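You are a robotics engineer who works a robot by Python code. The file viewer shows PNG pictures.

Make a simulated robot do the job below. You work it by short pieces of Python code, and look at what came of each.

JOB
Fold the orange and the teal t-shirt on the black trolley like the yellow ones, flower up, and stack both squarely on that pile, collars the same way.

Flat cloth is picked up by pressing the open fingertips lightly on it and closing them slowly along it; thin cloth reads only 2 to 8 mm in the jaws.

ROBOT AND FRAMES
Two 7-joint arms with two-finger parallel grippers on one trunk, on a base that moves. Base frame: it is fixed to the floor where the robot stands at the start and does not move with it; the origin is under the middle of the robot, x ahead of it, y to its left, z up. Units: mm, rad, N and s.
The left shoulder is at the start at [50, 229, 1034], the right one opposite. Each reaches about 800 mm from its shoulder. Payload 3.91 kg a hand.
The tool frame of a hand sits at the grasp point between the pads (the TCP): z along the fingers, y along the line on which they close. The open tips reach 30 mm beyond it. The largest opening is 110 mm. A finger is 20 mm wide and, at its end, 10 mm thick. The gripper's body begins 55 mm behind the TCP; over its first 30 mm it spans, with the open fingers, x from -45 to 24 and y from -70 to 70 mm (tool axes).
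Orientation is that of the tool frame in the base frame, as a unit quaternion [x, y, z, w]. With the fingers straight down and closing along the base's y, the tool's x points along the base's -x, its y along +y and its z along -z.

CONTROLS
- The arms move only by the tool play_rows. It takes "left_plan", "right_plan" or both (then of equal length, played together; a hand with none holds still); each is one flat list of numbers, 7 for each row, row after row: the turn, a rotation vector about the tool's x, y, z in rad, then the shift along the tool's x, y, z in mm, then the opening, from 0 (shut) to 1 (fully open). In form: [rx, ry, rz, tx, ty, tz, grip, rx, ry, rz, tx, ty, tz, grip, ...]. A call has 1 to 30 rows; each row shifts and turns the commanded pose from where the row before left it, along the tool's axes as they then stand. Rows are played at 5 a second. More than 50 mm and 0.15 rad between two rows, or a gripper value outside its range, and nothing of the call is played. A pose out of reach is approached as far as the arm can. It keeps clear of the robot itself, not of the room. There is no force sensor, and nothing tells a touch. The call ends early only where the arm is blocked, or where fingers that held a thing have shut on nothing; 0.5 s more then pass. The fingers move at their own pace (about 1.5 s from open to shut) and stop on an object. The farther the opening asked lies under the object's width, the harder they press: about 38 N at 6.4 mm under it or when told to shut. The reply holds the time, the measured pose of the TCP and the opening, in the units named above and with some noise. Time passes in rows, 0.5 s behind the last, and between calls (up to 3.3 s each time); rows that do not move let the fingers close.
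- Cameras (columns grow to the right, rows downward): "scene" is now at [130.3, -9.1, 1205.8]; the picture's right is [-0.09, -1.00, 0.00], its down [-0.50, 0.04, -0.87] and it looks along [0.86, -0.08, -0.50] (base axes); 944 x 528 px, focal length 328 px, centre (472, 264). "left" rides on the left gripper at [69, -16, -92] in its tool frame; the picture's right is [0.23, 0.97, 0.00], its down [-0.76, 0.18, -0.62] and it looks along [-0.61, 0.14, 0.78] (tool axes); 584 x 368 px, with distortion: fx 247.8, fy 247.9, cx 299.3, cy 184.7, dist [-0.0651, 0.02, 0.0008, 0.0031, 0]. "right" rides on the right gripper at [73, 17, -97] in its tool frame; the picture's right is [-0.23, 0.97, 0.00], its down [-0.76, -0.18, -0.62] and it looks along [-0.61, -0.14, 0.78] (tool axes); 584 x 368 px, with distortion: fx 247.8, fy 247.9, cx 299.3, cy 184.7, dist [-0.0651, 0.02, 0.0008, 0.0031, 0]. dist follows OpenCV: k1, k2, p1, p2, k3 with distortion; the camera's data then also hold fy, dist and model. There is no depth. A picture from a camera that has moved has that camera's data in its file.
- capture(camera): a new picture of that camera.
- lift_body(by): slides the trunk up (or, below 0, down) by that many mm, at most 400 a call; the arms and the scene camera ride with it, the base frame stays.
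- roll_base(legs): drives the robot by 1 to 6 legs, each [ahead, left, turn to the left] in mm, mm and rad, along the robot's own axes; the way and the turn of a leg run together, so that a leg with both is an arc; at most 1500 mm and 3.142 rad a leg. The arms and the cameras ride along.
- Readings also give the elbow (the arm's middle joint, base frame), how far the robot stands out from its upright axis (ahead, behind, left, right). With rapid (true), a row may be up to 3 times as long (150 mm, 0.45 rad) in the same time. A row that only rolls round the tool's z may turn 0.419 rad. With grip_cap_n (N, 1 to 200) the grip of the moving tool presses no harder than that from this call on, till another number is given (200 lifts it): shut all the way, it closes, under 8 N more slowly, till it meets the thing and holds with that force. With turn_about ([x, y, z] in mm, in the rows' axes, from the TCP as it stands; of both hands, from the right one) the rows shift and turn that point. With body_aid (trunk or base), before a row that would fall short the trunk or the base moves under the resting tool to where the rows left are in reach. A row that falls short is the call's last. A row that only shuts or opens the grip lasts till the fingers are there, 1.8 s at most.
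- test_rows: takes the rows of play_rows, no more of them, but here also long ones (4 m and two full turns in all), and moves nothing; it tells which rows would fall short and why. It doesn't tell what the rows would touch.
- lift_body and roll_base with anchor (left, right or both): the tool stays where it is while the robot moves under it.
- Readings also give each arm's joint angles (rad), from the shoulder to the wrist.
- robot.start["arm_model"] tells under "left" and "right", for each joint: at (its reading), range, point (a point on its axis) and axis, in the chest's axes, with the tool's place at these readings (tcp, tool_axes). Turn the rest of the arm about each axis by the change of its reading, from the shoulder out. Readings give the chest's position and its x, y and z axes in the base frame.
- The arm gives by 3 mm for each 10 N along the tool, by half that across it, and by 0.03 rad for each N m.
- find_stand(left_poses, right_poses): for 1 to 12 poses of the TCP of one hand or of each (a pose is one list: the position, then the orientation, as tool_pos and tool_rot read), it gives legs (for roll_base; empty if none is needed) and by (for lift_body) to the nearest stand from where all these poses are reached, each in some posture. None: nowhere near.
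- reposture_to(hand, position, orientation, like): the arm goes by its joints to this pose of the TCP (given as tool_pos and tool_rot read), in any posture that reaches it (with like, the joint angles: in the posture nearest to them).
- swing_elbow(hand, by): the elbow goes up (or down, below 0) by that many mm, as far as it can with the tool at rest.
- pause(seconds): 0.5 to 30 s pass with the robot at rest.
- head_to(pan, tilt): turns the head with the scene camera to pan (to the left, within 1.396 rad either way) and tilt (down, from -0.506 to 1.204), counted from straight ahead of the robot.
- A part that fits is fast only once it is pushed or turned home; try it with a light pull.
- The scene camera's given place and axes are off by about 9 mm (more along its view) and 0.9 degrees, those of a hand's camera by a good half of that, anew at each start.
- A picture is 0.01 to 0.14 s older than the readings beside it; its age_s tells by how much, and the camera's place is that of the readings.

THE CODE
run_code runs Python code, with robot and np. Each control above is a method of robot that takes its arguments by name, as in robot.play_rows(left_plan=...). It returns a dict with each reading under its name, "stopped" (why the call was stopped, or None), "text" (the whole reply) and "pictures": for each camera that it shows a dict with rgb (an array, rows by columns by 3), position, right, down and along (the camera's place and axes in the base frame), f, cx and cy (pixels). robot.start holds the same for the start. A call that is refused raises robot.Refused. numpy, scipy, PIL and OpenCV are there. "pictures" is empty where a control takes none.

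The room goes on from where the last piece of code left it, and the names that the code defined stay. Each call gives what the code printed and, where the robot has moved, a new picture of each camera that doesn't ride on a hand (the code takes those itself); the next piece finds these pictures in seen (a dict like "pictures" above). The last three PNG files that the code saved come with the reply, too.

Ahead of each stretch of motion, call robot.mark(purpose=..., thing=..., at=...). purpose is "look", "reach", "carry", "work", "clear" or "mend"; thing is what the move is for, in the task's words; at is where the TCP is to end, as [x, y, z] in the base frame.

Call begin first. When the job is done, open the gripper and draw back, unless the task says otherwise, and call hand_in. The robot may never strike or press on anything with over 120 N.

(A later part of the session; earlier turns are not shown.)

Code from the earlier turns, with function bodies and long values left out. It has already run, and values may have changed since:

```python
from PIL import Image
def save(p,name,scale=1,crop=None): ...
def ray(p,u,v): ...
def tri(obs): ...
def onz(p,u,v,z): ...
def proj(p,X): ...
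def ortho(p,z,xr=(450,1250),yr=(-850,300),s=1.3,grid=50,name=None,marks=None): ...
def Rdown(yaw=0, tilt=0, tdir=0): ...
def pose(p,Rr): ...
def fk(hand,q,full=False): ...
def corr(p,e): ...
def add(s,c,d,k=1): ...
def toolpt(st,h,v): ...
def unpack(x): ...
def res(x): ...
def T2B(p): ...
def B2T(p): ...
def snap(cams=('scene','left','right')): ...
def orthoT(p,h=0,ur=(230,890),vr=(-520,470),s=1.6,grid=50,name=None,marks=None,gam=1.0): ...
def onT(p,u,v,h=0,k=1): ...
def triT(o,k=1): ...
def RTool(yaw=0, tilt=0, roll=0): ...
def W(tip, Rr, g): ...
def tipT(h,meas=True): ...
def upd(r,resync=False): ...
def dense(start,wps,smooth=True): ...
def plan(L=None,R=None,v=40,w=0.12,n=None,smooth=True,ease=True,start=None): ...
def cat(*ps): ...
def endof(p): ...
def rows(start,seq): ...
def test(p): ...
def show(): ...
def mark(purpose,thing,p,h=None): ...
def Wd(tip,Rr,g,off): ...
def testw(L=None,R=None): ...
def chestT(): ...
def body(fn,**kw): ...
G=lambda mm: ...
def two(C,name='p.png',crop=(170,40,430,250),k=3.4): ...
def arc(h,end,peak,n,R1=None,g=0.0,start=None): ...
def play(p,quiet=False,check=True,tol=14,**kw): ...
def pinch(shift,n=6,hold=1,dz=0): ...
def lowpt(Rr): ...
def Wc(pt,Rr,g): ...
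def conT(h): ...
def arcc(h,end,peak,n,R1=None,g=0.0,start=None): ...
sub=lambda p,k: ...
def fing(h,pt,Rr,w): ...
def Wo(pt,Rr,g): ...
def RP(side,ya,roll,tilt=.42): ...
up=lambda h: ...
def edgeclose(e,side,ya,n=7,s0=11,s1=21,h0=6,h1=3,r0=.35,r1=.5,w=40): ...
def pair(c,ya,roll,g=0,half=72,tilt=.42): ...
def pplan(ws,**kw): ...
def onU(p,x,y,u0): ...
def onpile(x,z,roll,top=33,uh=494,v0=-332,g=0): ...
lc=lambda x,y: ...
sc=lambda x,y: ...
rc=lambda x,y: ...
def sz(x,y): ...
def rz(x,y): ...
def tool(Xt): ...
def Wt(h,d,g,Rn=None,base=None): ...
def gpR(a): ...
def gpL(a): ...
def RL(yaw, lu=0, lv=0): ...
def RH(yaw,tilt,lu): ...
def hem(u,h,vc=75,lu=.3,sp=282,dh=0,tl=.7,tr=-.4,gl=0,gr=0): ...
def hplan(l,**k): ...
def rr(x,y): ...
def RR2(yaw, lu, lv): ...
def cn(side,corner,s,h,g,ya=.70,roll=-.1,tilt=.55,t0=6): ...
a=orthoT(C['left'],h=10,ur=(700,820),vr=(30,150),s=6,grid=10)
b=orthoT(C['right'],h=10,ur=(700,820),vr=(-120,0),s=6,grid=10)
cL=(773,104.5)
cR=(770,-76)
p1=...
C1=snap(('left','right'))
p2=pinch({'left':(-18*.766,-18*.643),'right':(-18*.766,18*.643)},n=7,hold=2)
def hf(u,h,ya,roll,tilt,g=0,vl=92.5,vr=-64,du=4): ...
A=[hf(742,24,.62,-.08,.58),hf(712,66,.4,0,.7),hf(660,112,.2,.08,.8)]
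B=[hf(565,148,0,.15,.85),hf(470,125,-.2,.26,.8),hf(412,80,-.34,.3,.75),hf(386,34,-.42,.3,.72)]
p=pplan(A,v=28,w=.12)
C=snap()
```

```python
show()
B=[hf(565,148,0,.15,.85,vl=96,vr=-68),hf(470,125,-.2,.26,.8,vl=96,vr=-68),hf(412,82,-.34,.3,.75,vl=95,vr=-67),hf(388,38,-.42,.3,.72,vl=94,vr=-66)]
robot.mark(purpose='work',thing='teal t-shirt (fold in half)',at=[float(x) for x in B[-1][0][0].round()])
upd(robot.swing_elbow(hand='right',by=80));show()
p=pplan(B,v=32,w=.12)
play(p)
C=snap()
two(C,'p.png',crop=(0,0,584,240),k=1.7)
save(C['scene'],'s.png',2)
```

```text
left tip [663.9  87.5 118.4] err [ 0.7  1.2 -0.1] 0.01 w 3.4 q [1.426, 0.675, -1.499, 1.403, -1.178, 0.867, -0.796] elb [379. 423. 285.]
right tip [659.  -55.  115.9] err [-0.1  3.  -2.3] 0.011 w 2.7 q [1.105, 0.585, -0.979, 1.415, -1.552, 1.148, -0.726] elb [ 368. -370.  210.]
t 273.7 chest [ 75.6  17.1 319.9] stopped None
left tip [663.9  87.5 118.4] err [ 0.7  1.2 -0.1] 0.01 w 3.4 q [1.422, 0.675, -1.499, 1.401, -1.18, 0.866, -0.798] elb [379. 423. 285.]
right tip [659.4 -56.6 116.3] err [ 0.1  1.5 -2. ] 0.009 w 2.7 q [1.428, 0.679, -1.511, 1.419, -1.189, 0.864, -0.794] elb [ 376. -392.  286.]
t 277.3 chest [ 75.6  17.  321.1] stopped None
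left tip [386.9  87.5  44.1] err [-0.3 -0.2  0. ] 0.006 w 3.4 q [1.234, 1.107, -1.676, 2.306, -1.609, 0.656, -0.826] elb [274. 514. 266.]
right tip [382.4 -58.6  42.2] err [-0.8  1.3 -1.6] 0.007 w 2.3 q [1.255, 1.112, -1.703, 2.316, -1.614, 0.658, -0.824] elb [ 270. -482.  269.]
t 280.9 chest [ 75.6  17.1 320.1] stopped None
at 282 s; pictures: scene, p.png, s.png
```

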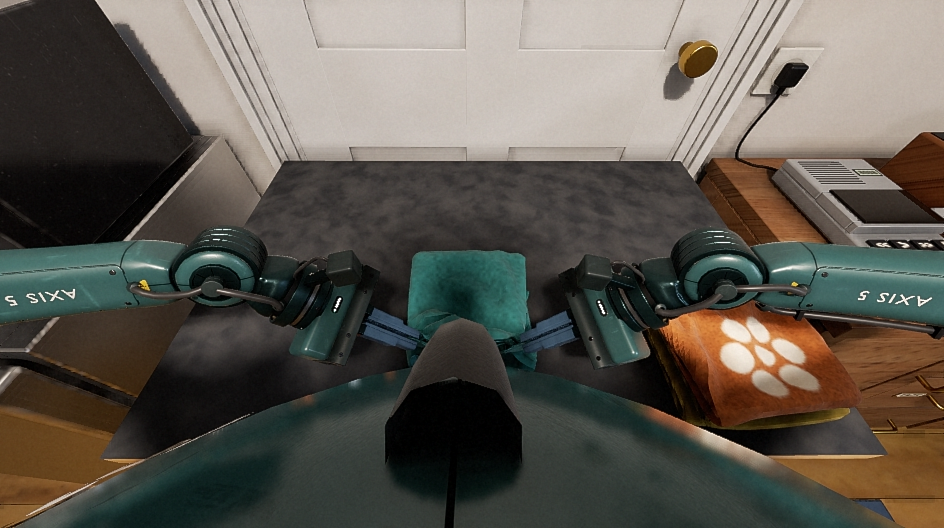

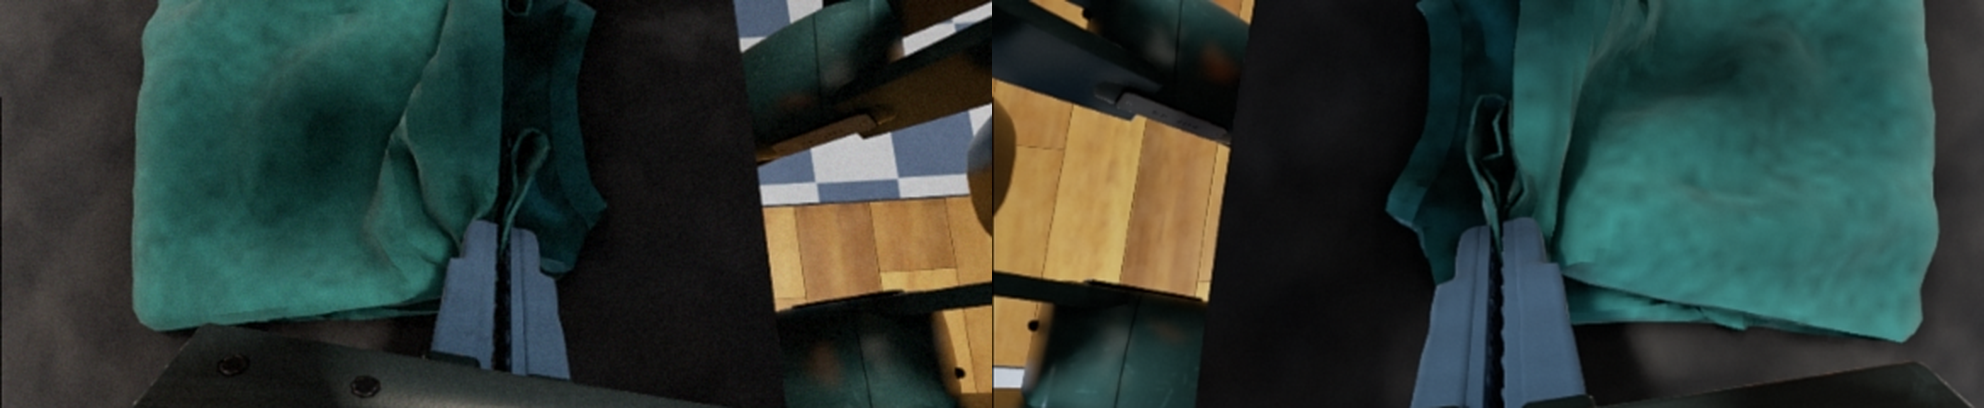

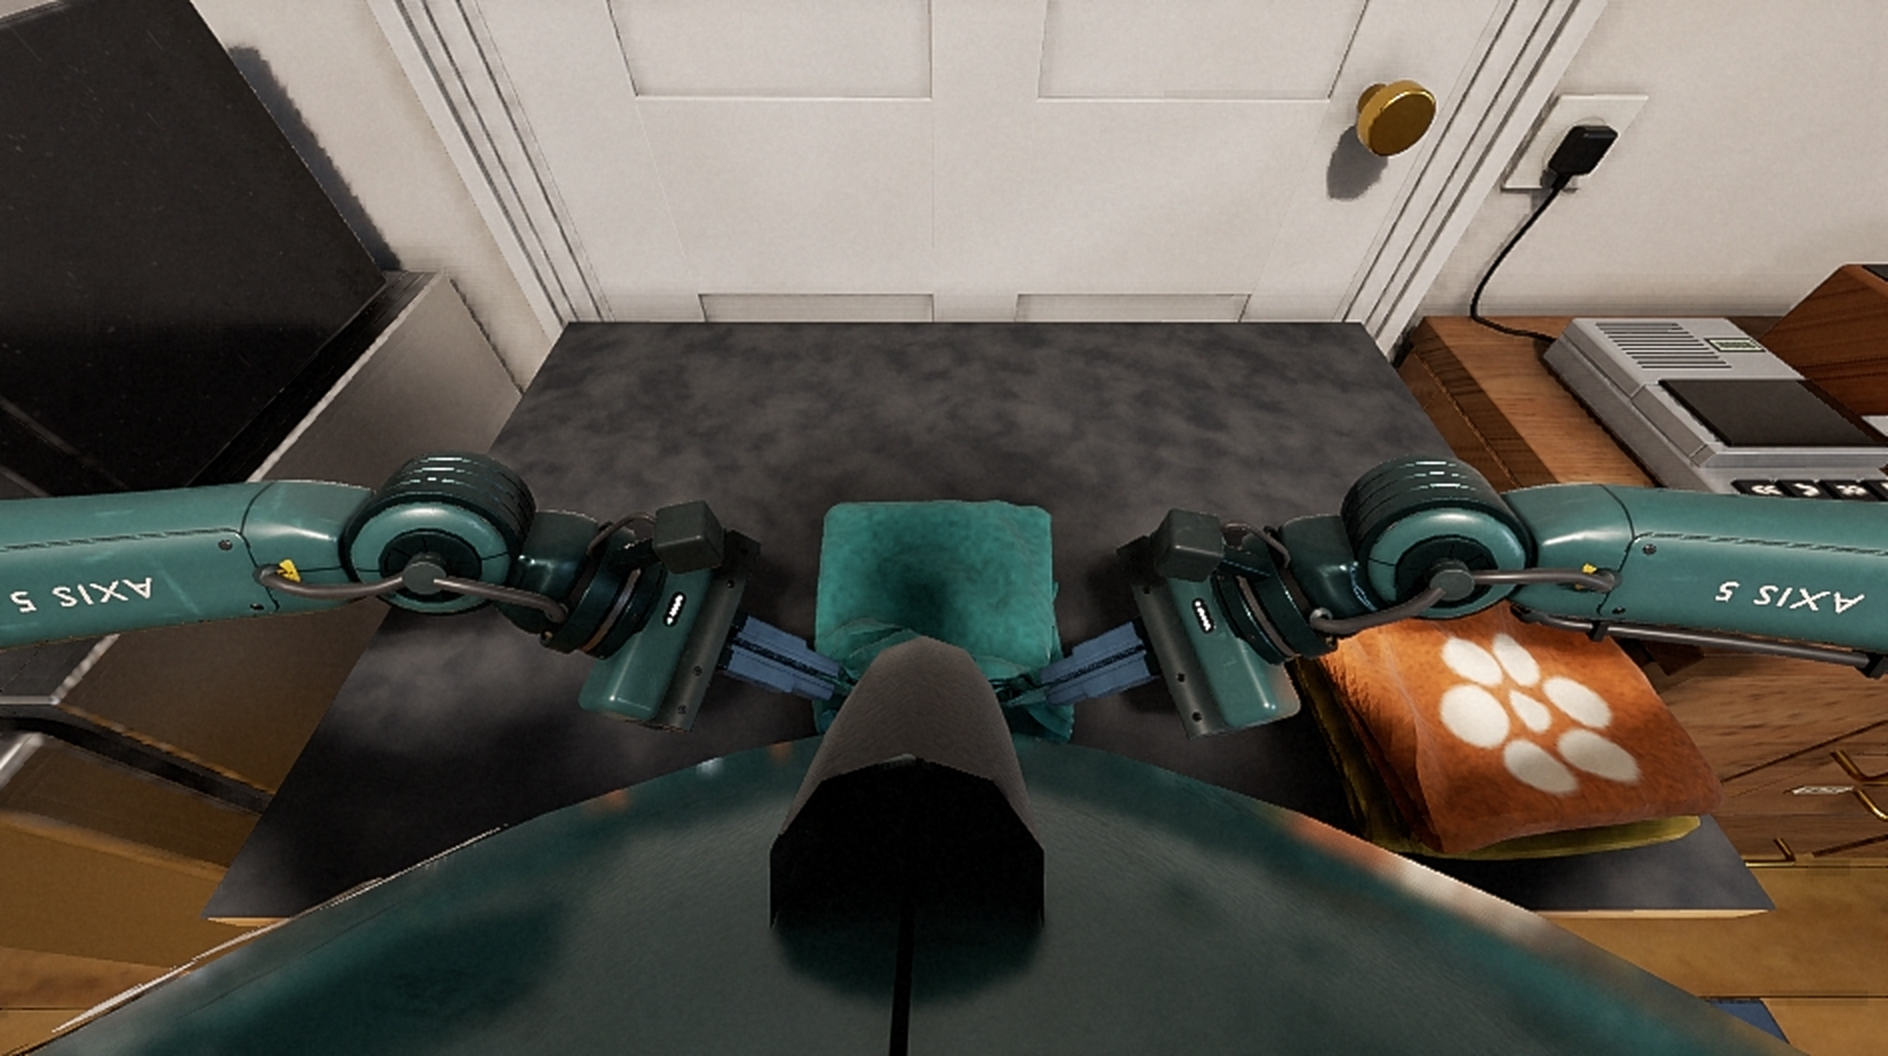

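```python
a=orthoT(C['left'],h=4,ur=(300,600),vr=(-110,140),s=3.4,grid=25,gam=.6)
b=orthoT(C['right'],h=4,ur=(300,600),vr=(-110,140),s=3.4,grid=25,gam=.6)
Image.fromarray(np.hstack([np.array(a),np.array(b)])).save('o.png')
a=orthoT(C['left'],h=22,ur=(300,600),vr=(-110,140),s=3.4,grid=25,gam=.6)
b=orthoT(C['right'],h=22,ur=(300,600),vr=(-110,140),s=3.4,grid=25,gam=.6)
Image.fromarray(np.hstack([np.array(a),np.array(b)])).save('o2.png')
im=np.hstack([np.array(Image.fromarray((255*(C[h]['rgb']/255.)**.65).astype(np.uint8)).crop((190,0,400,190)).resize((945,855),Image.LANCZOS)) for h in('left','right')]);Image.fromarray(im).save('p.png')
```

```text
at 282 s; pictures: o.png, o2.png, p.png
```

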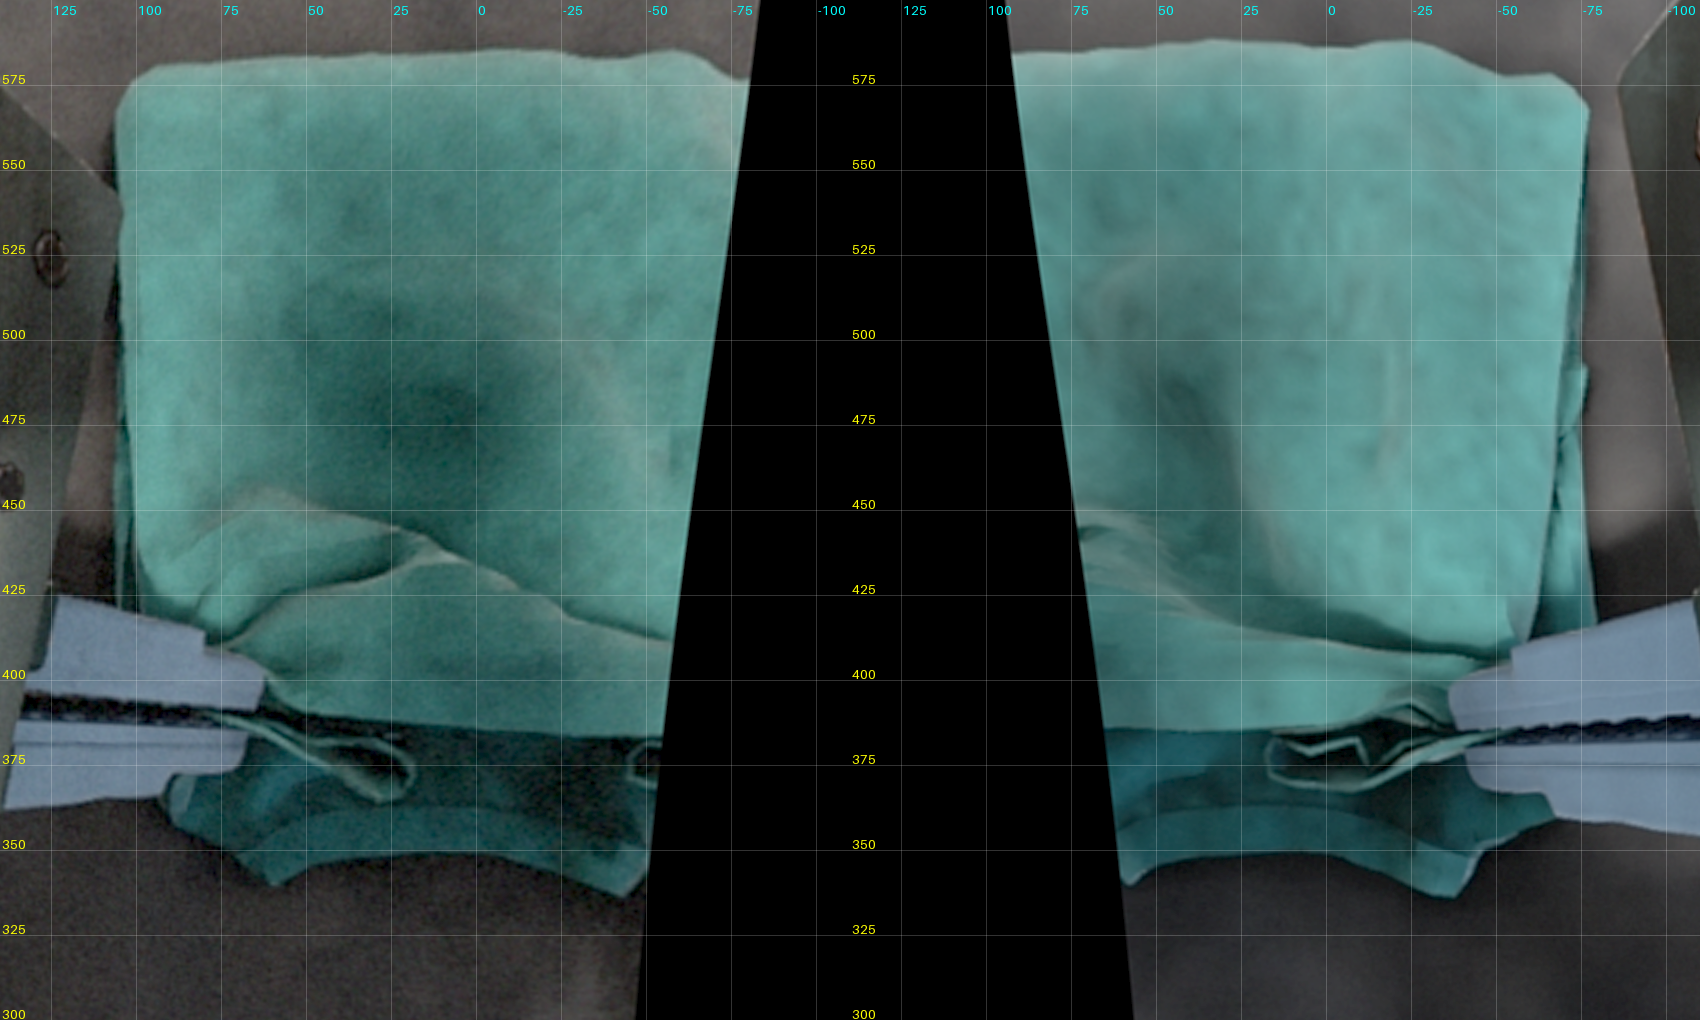

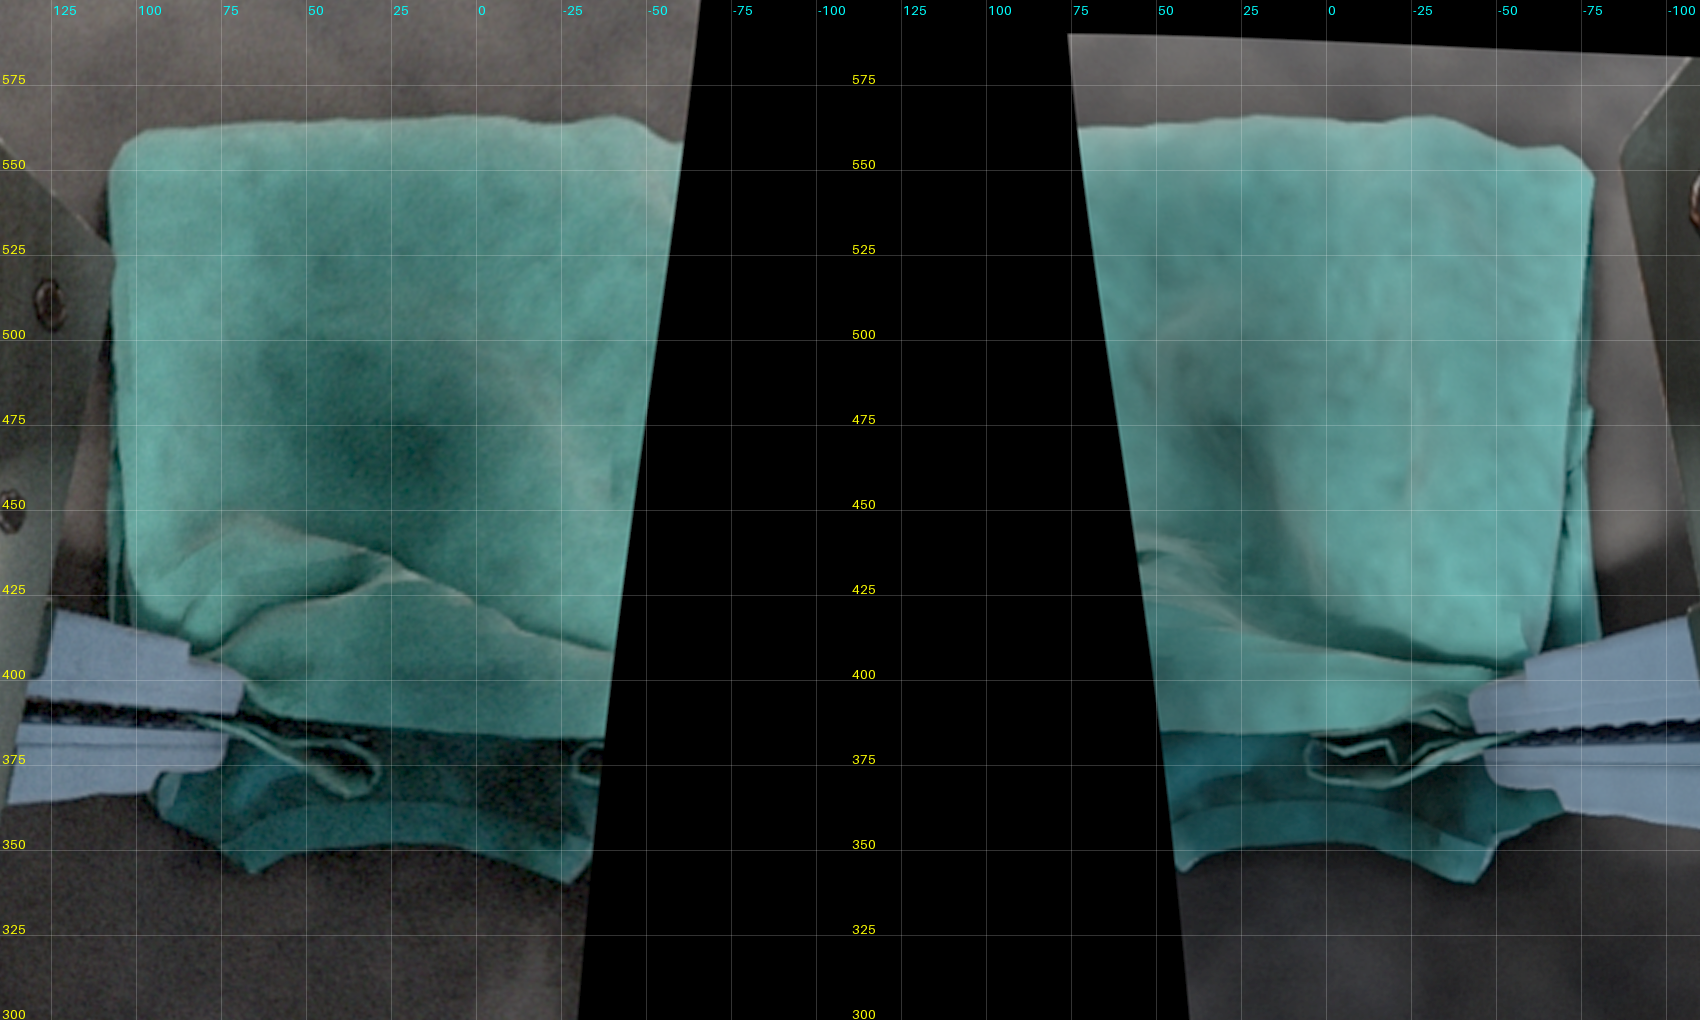

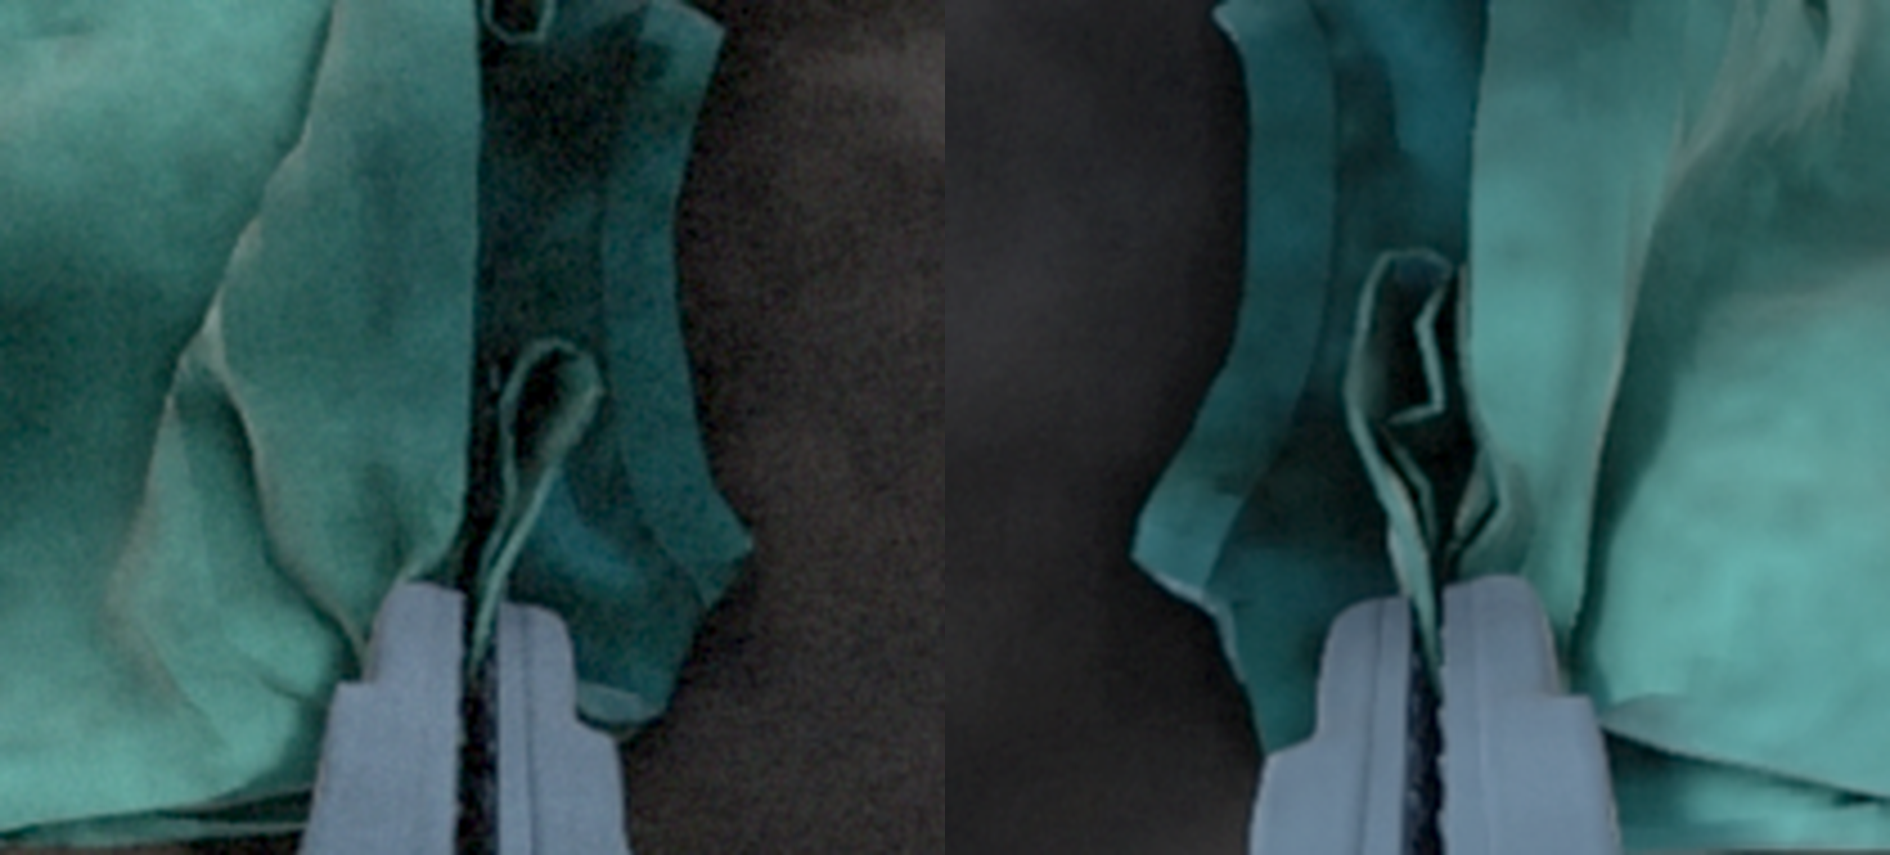

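```python
p1=pplan([hf(379,34,-.42,.3,.72,vl=95,vr=-66),hf(371,33,-.42,.28,.72,G(18),vl=99,vr=-70),hf(360,34,-.42,.24,.72,G(36),vl=104,vr=-75),hf(345,40,-.4,.18,.7,G(40),vl=114,vr=-85)],n=7,ease=False)
p2=pplan([hf(342,66,-.3,.1,.65,G(40),vl=130,vr=-98),hf(400,110,-.15,-.05,.55,G(42),vl=135,vr=-100)],v=34,start=endof(p1))
p=cat(p1,p2)
mark('clear','teal t-shirt',p,'left');play(p)
C=snap()
two(C,'p.png',crop=(0,0,584,240),k=1.7)
save(C['scene'],'s.png',2)
a=orthoT(C['left'],h=25,ur=(300,600),vr=(-110,140),s=3.4,grid=25,gam=.7)
b=orthoT(C['right'],h=25,ur=(300,600),vr=(-110,140),s=3.4,grid=25,gam=.7)
Image.fromarray(np.hstack([np.array(a),np.array(b)])).save('o2.png')
```

```text
left tip [401.6 127.6 115.1] err [0.6 0.4 0.3] 0.01 w 40.3 q [1.51, 1.077, -1.566, 2.238, -1.264, 1.114, -0.654] elb [292. 509. 309.]
right tip [396.6 -90.4 114. ] err [-0.1  2.  -0.6] 0.006 w 39.9 q [1.534, 1.052, -1.595, 2.239, -1.262, 1.108, -0.639] elb [ 295. -472.  312.]
t 285.1 chest [ 75.4  16.9 318.7] stopped None
at 285 s; pictures: scene, p.png, s.png, o2.png
```

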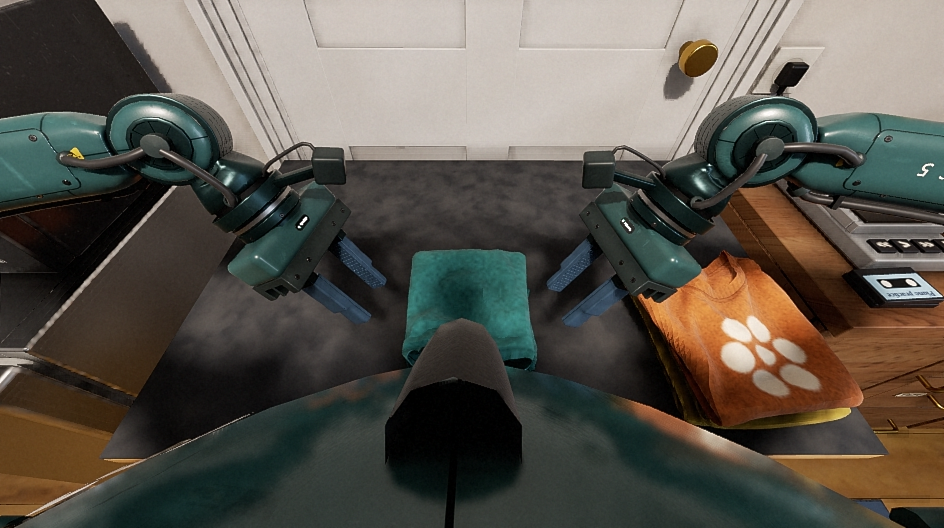

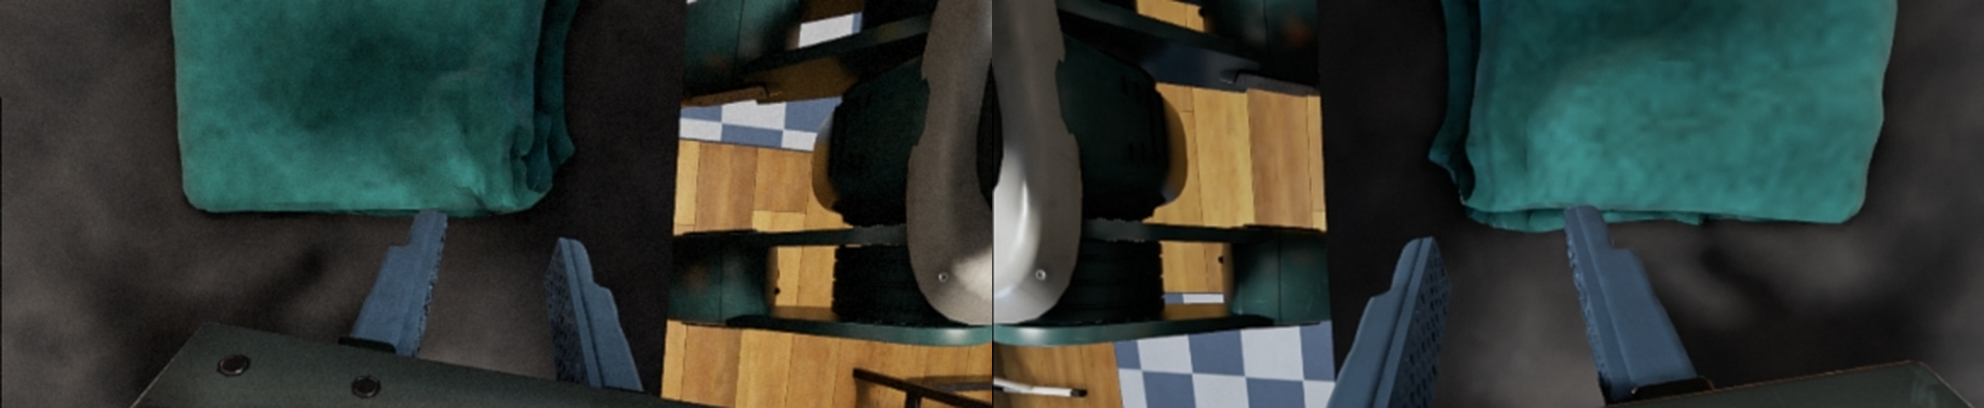

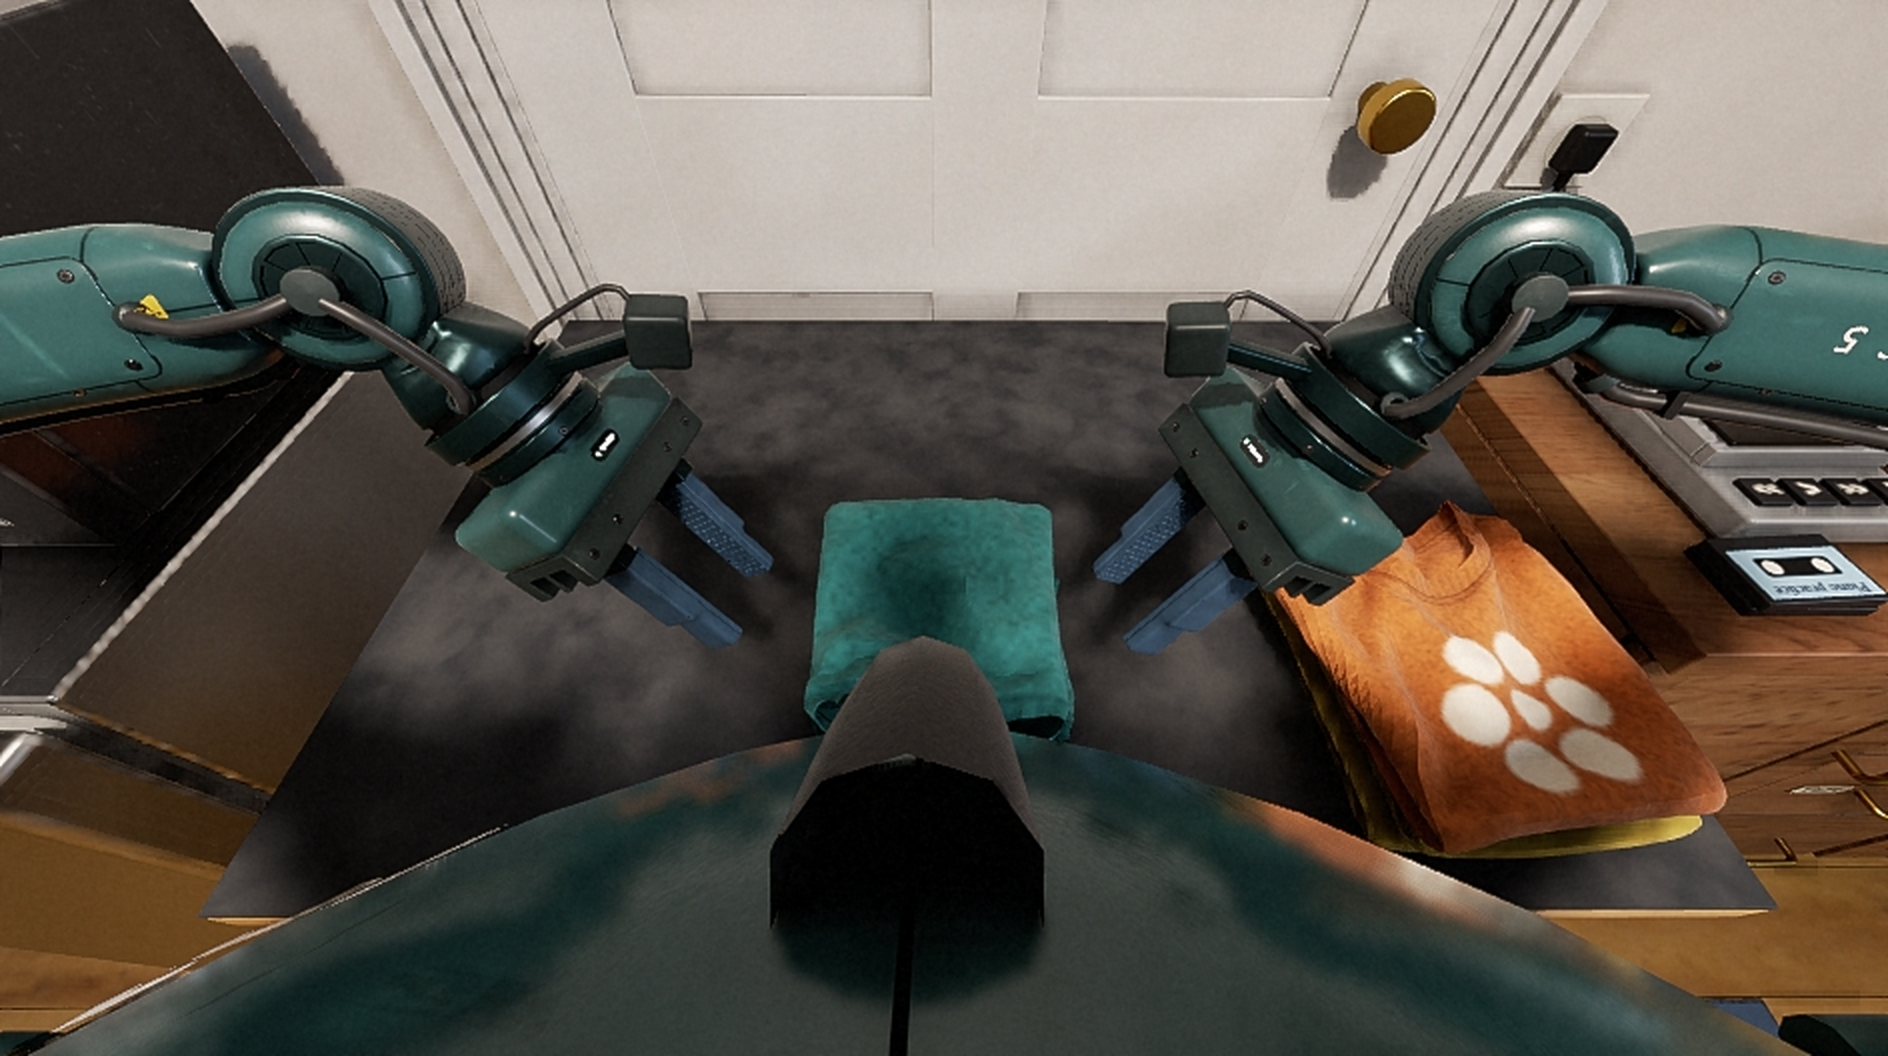

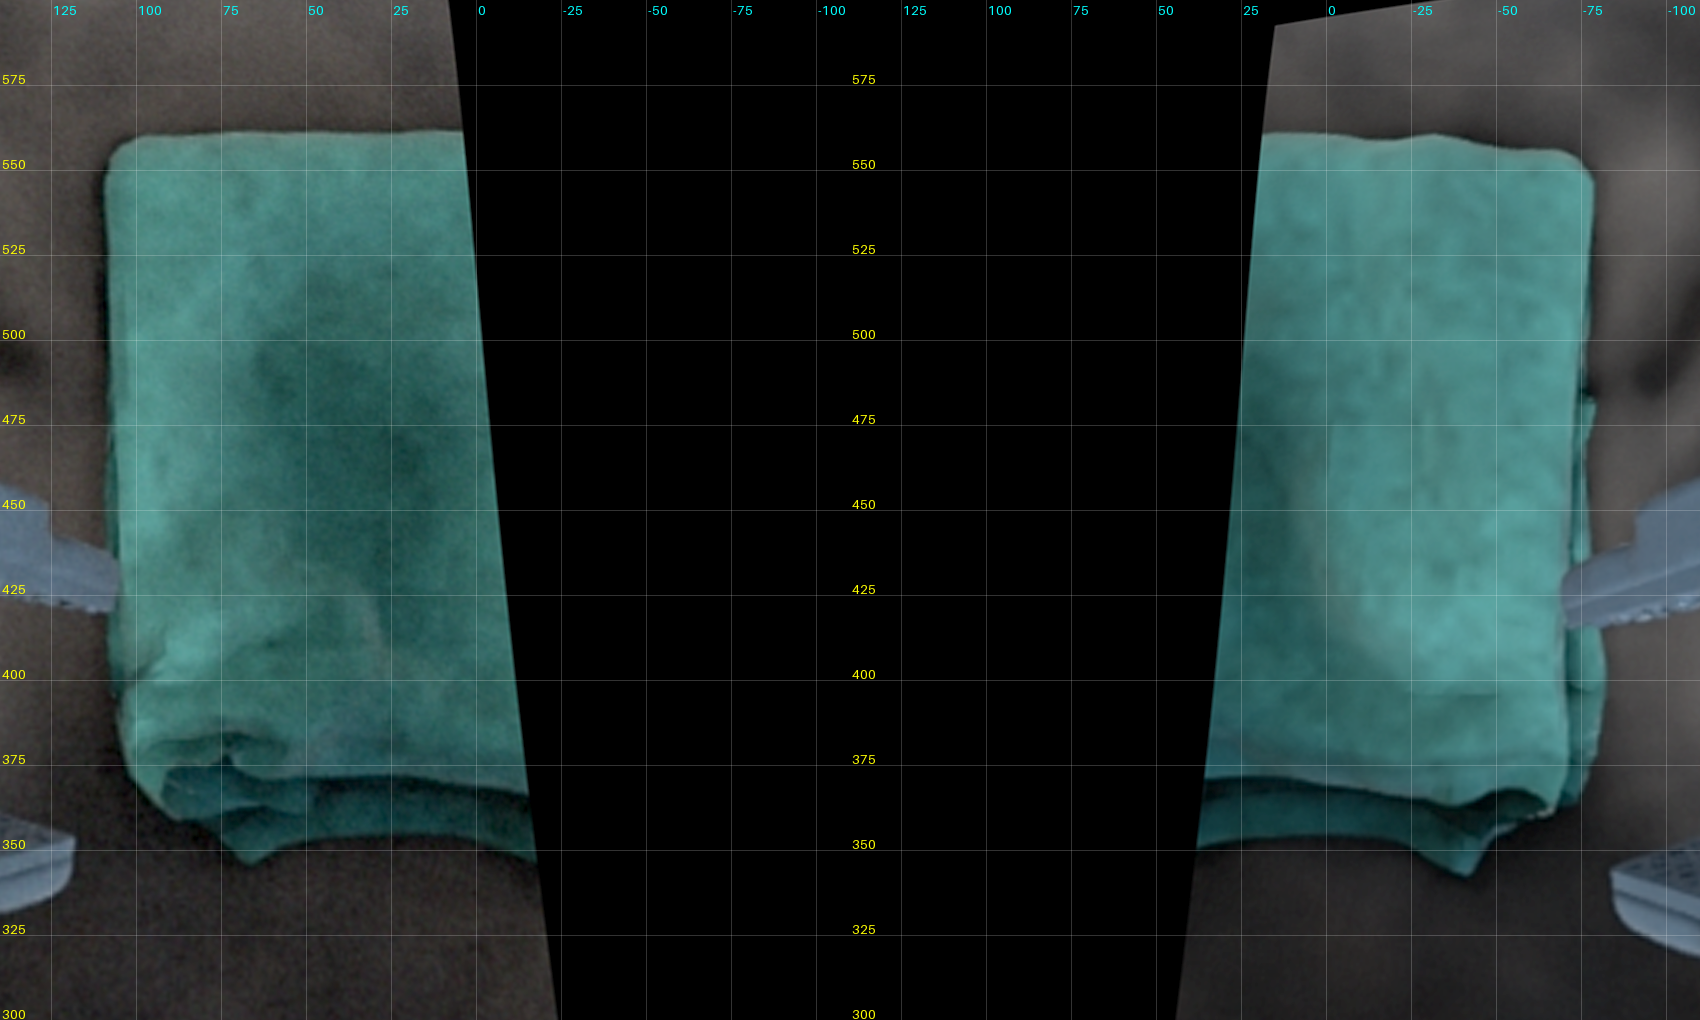

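```python
Cs=C
yf=0.015
def fe(s,h,roll,g,e=(560,16),half=73):
    return pair((e[0]-s,e[1],h),yf,roll,g,half)
p=pplan([pair((490,16,100),0,-.22,G(40),half=92,tilt=.48),fe(13,72,-.33,G(40)),fe(11,50,-.35,G(40))],v=42)
mark('reach','teal t-shirt (folded edge)',p,'left');play(p)
C=snap()
two(C,'p.png',crop=(100,0,480,220),k=2.5)
a=orthoT(C['left'],h=18,ur=(490,610),vr=(10,130),s=6,grid=10)
b=orthoT(C['right'],h=18,ur=(490,610),vr=(-100,20),s=6,grid=10)
Image.fromarray(np.hstack([np.array(a),np.array(b)])).save('o.png')
save(C['scene'],'s.png',2)
```

```text
left tip [548.8  81.5  54. ] err [0.8 0.8 0.3] 0.003 w 40.3 q [1.45, 0.492, -1.618, 1.311, -1.1, 1.4, -0.883] elb [407. 374. 282.]
right tip [549.1 -46.6  51.3] err [-0.9  2.4 -2.3] 0.009 w 39.9 q [1.456, 0.457, -1.632, 1.274, -1.096, 1.419, -0.923] elb [ 409. -332.  283.]
t 287.0 chest [ 75.6  17.1 316.9] stopped None
at 287 s; pictures: scene, p.png, o.png, s.png
```

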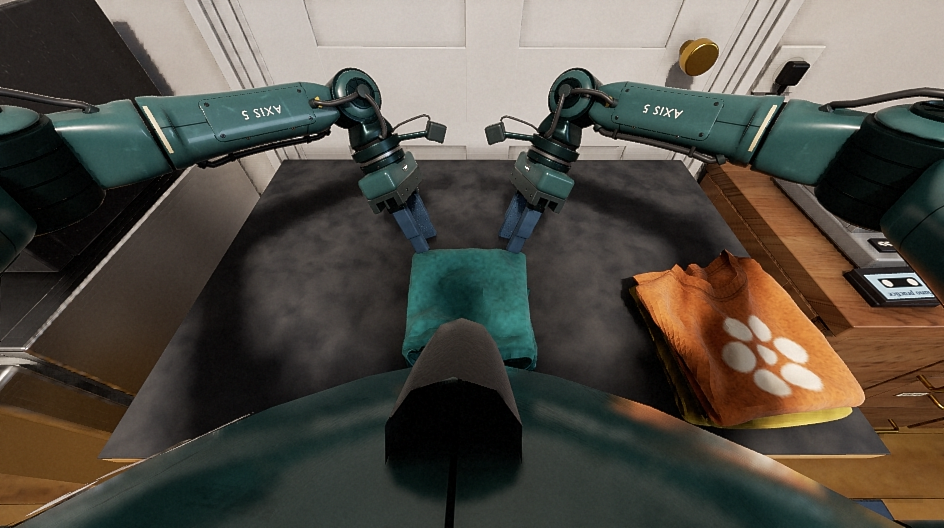

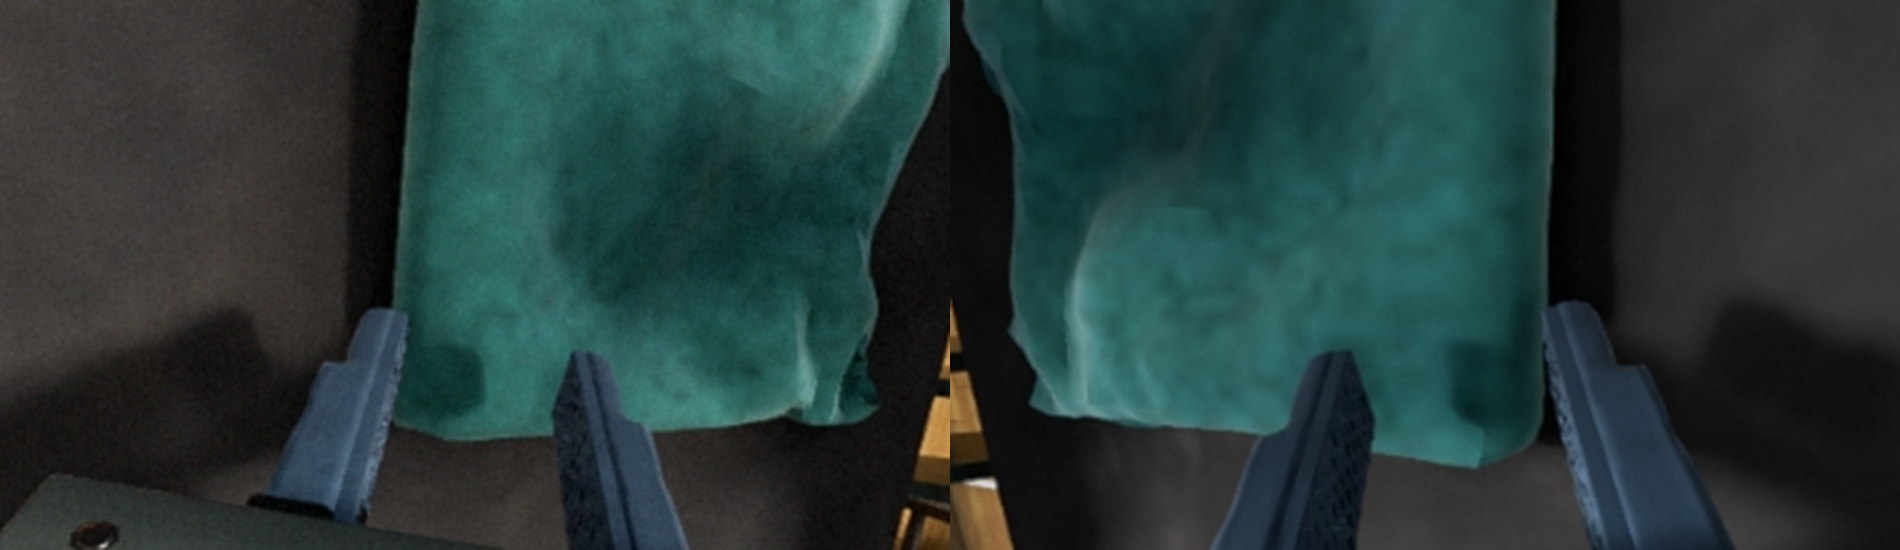

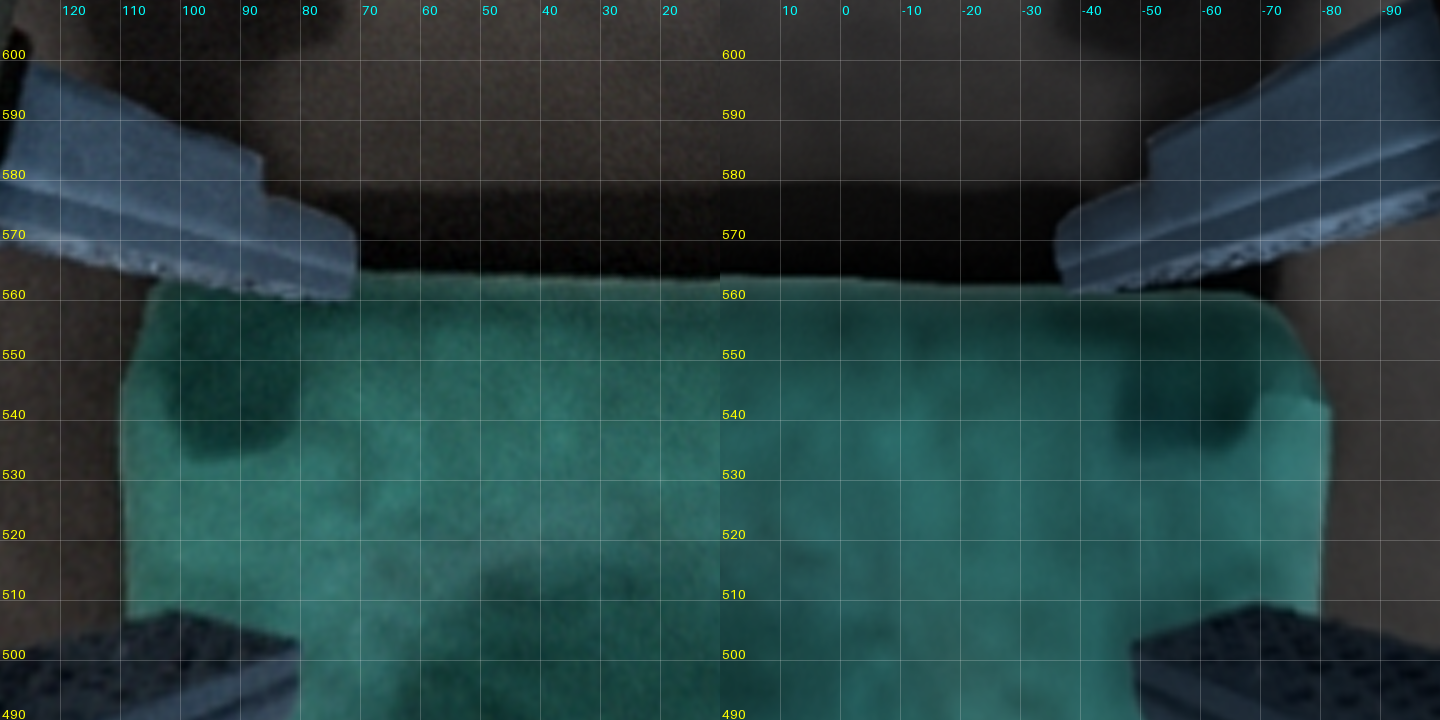

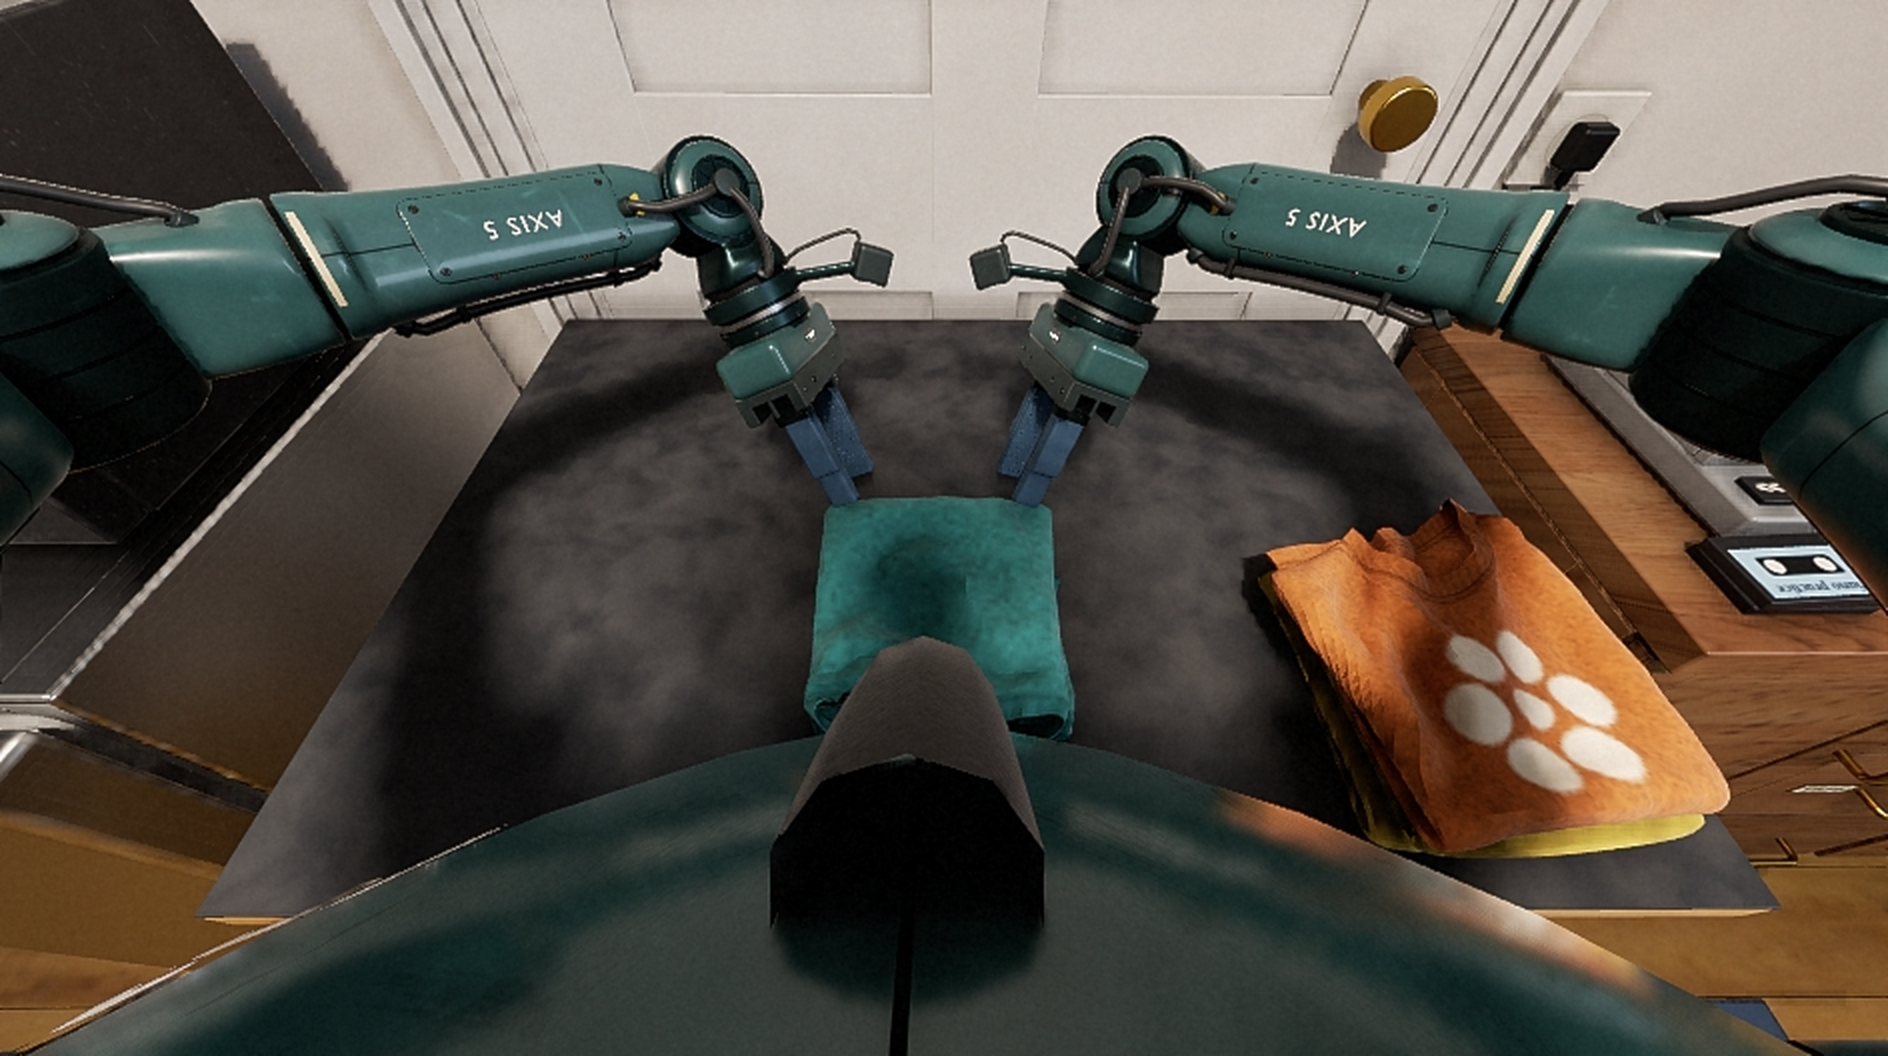

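```python
yf=-0.022;e0=(563.5,14.5)
p1=pplan([fe(10.5,22,-.35,G(40),e0,74),fe(11,6,-.35,G(40),e0,74)],n=5)
n=7
cl=[fe(11+10*min(1,t),6-3*min(1,t)+.5*max(0,t-1),-(.35+.15*min(1,t)),G(40)*max(0,1-t),e0,74) for t in np.arange(1,n+3)/n]
p2={'left':[c[0] for c in cl],'right':[c[1] for c in cl]}
mark('reach','teal t-shirt (folded edge)',p2,'left');play(p1)
print(conT('left'),conT('right'))
C1=snap(('left','right'))
play(p2);print(conT('left'),conT('right'))
C=snap()
two(C1,'p1.png',crop=(130,0,450,220),k=3)
two(C,'p.png',crop=(130,0,450,220),k=3)
save(C['scene'],'s.png',7,(370,190,570,380))
```

```text
left tip [554.4  81.1  15.3] err [0.3 1.1 5.6] 0.01 w 39.5 q [1.382, 0.442, -1.632, 1.21, -1.129, 1.381, -0.988] elb [410. 359. 262.]
right tip [550.8 -49.5  13.9] err [-0.3  1.9  4.3] 0.004 w 39.5 q [1.388, 0.452, -1.648, 1.236, -1.127, 1.356, -0.948] elb [ 407. -331.  264.]
t 288.3 chest [ 73.6  17.  317.6] stopped None
[554.6  89.3  11.6] [550.6 -57.7  10.3]
left tip [546.7  80.4  11.6] err [2.5 0.5 4.8] 0.017 w 7.2 q [1.356, 0.358, -1.625, 1.045, -1.056, 1.529, -1.072] elb [417. 334. 253.]
right tip [543.3 -50.1  10.3] err [2.  1.1 3.5] 0.009 w 6.5 q [1.36, 0.379, -1.639, 1.084, -1.051, 1.497, -1.028] elb [ 413. -310.  254.]
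t 291.9 chest [ 74.9  16.8 317.2] stopped None
[546.9  88.6   7.9] [543.1 -58.4   6.6]
at 294 s; pictures: scene, p1.png, p.png, s.png
```

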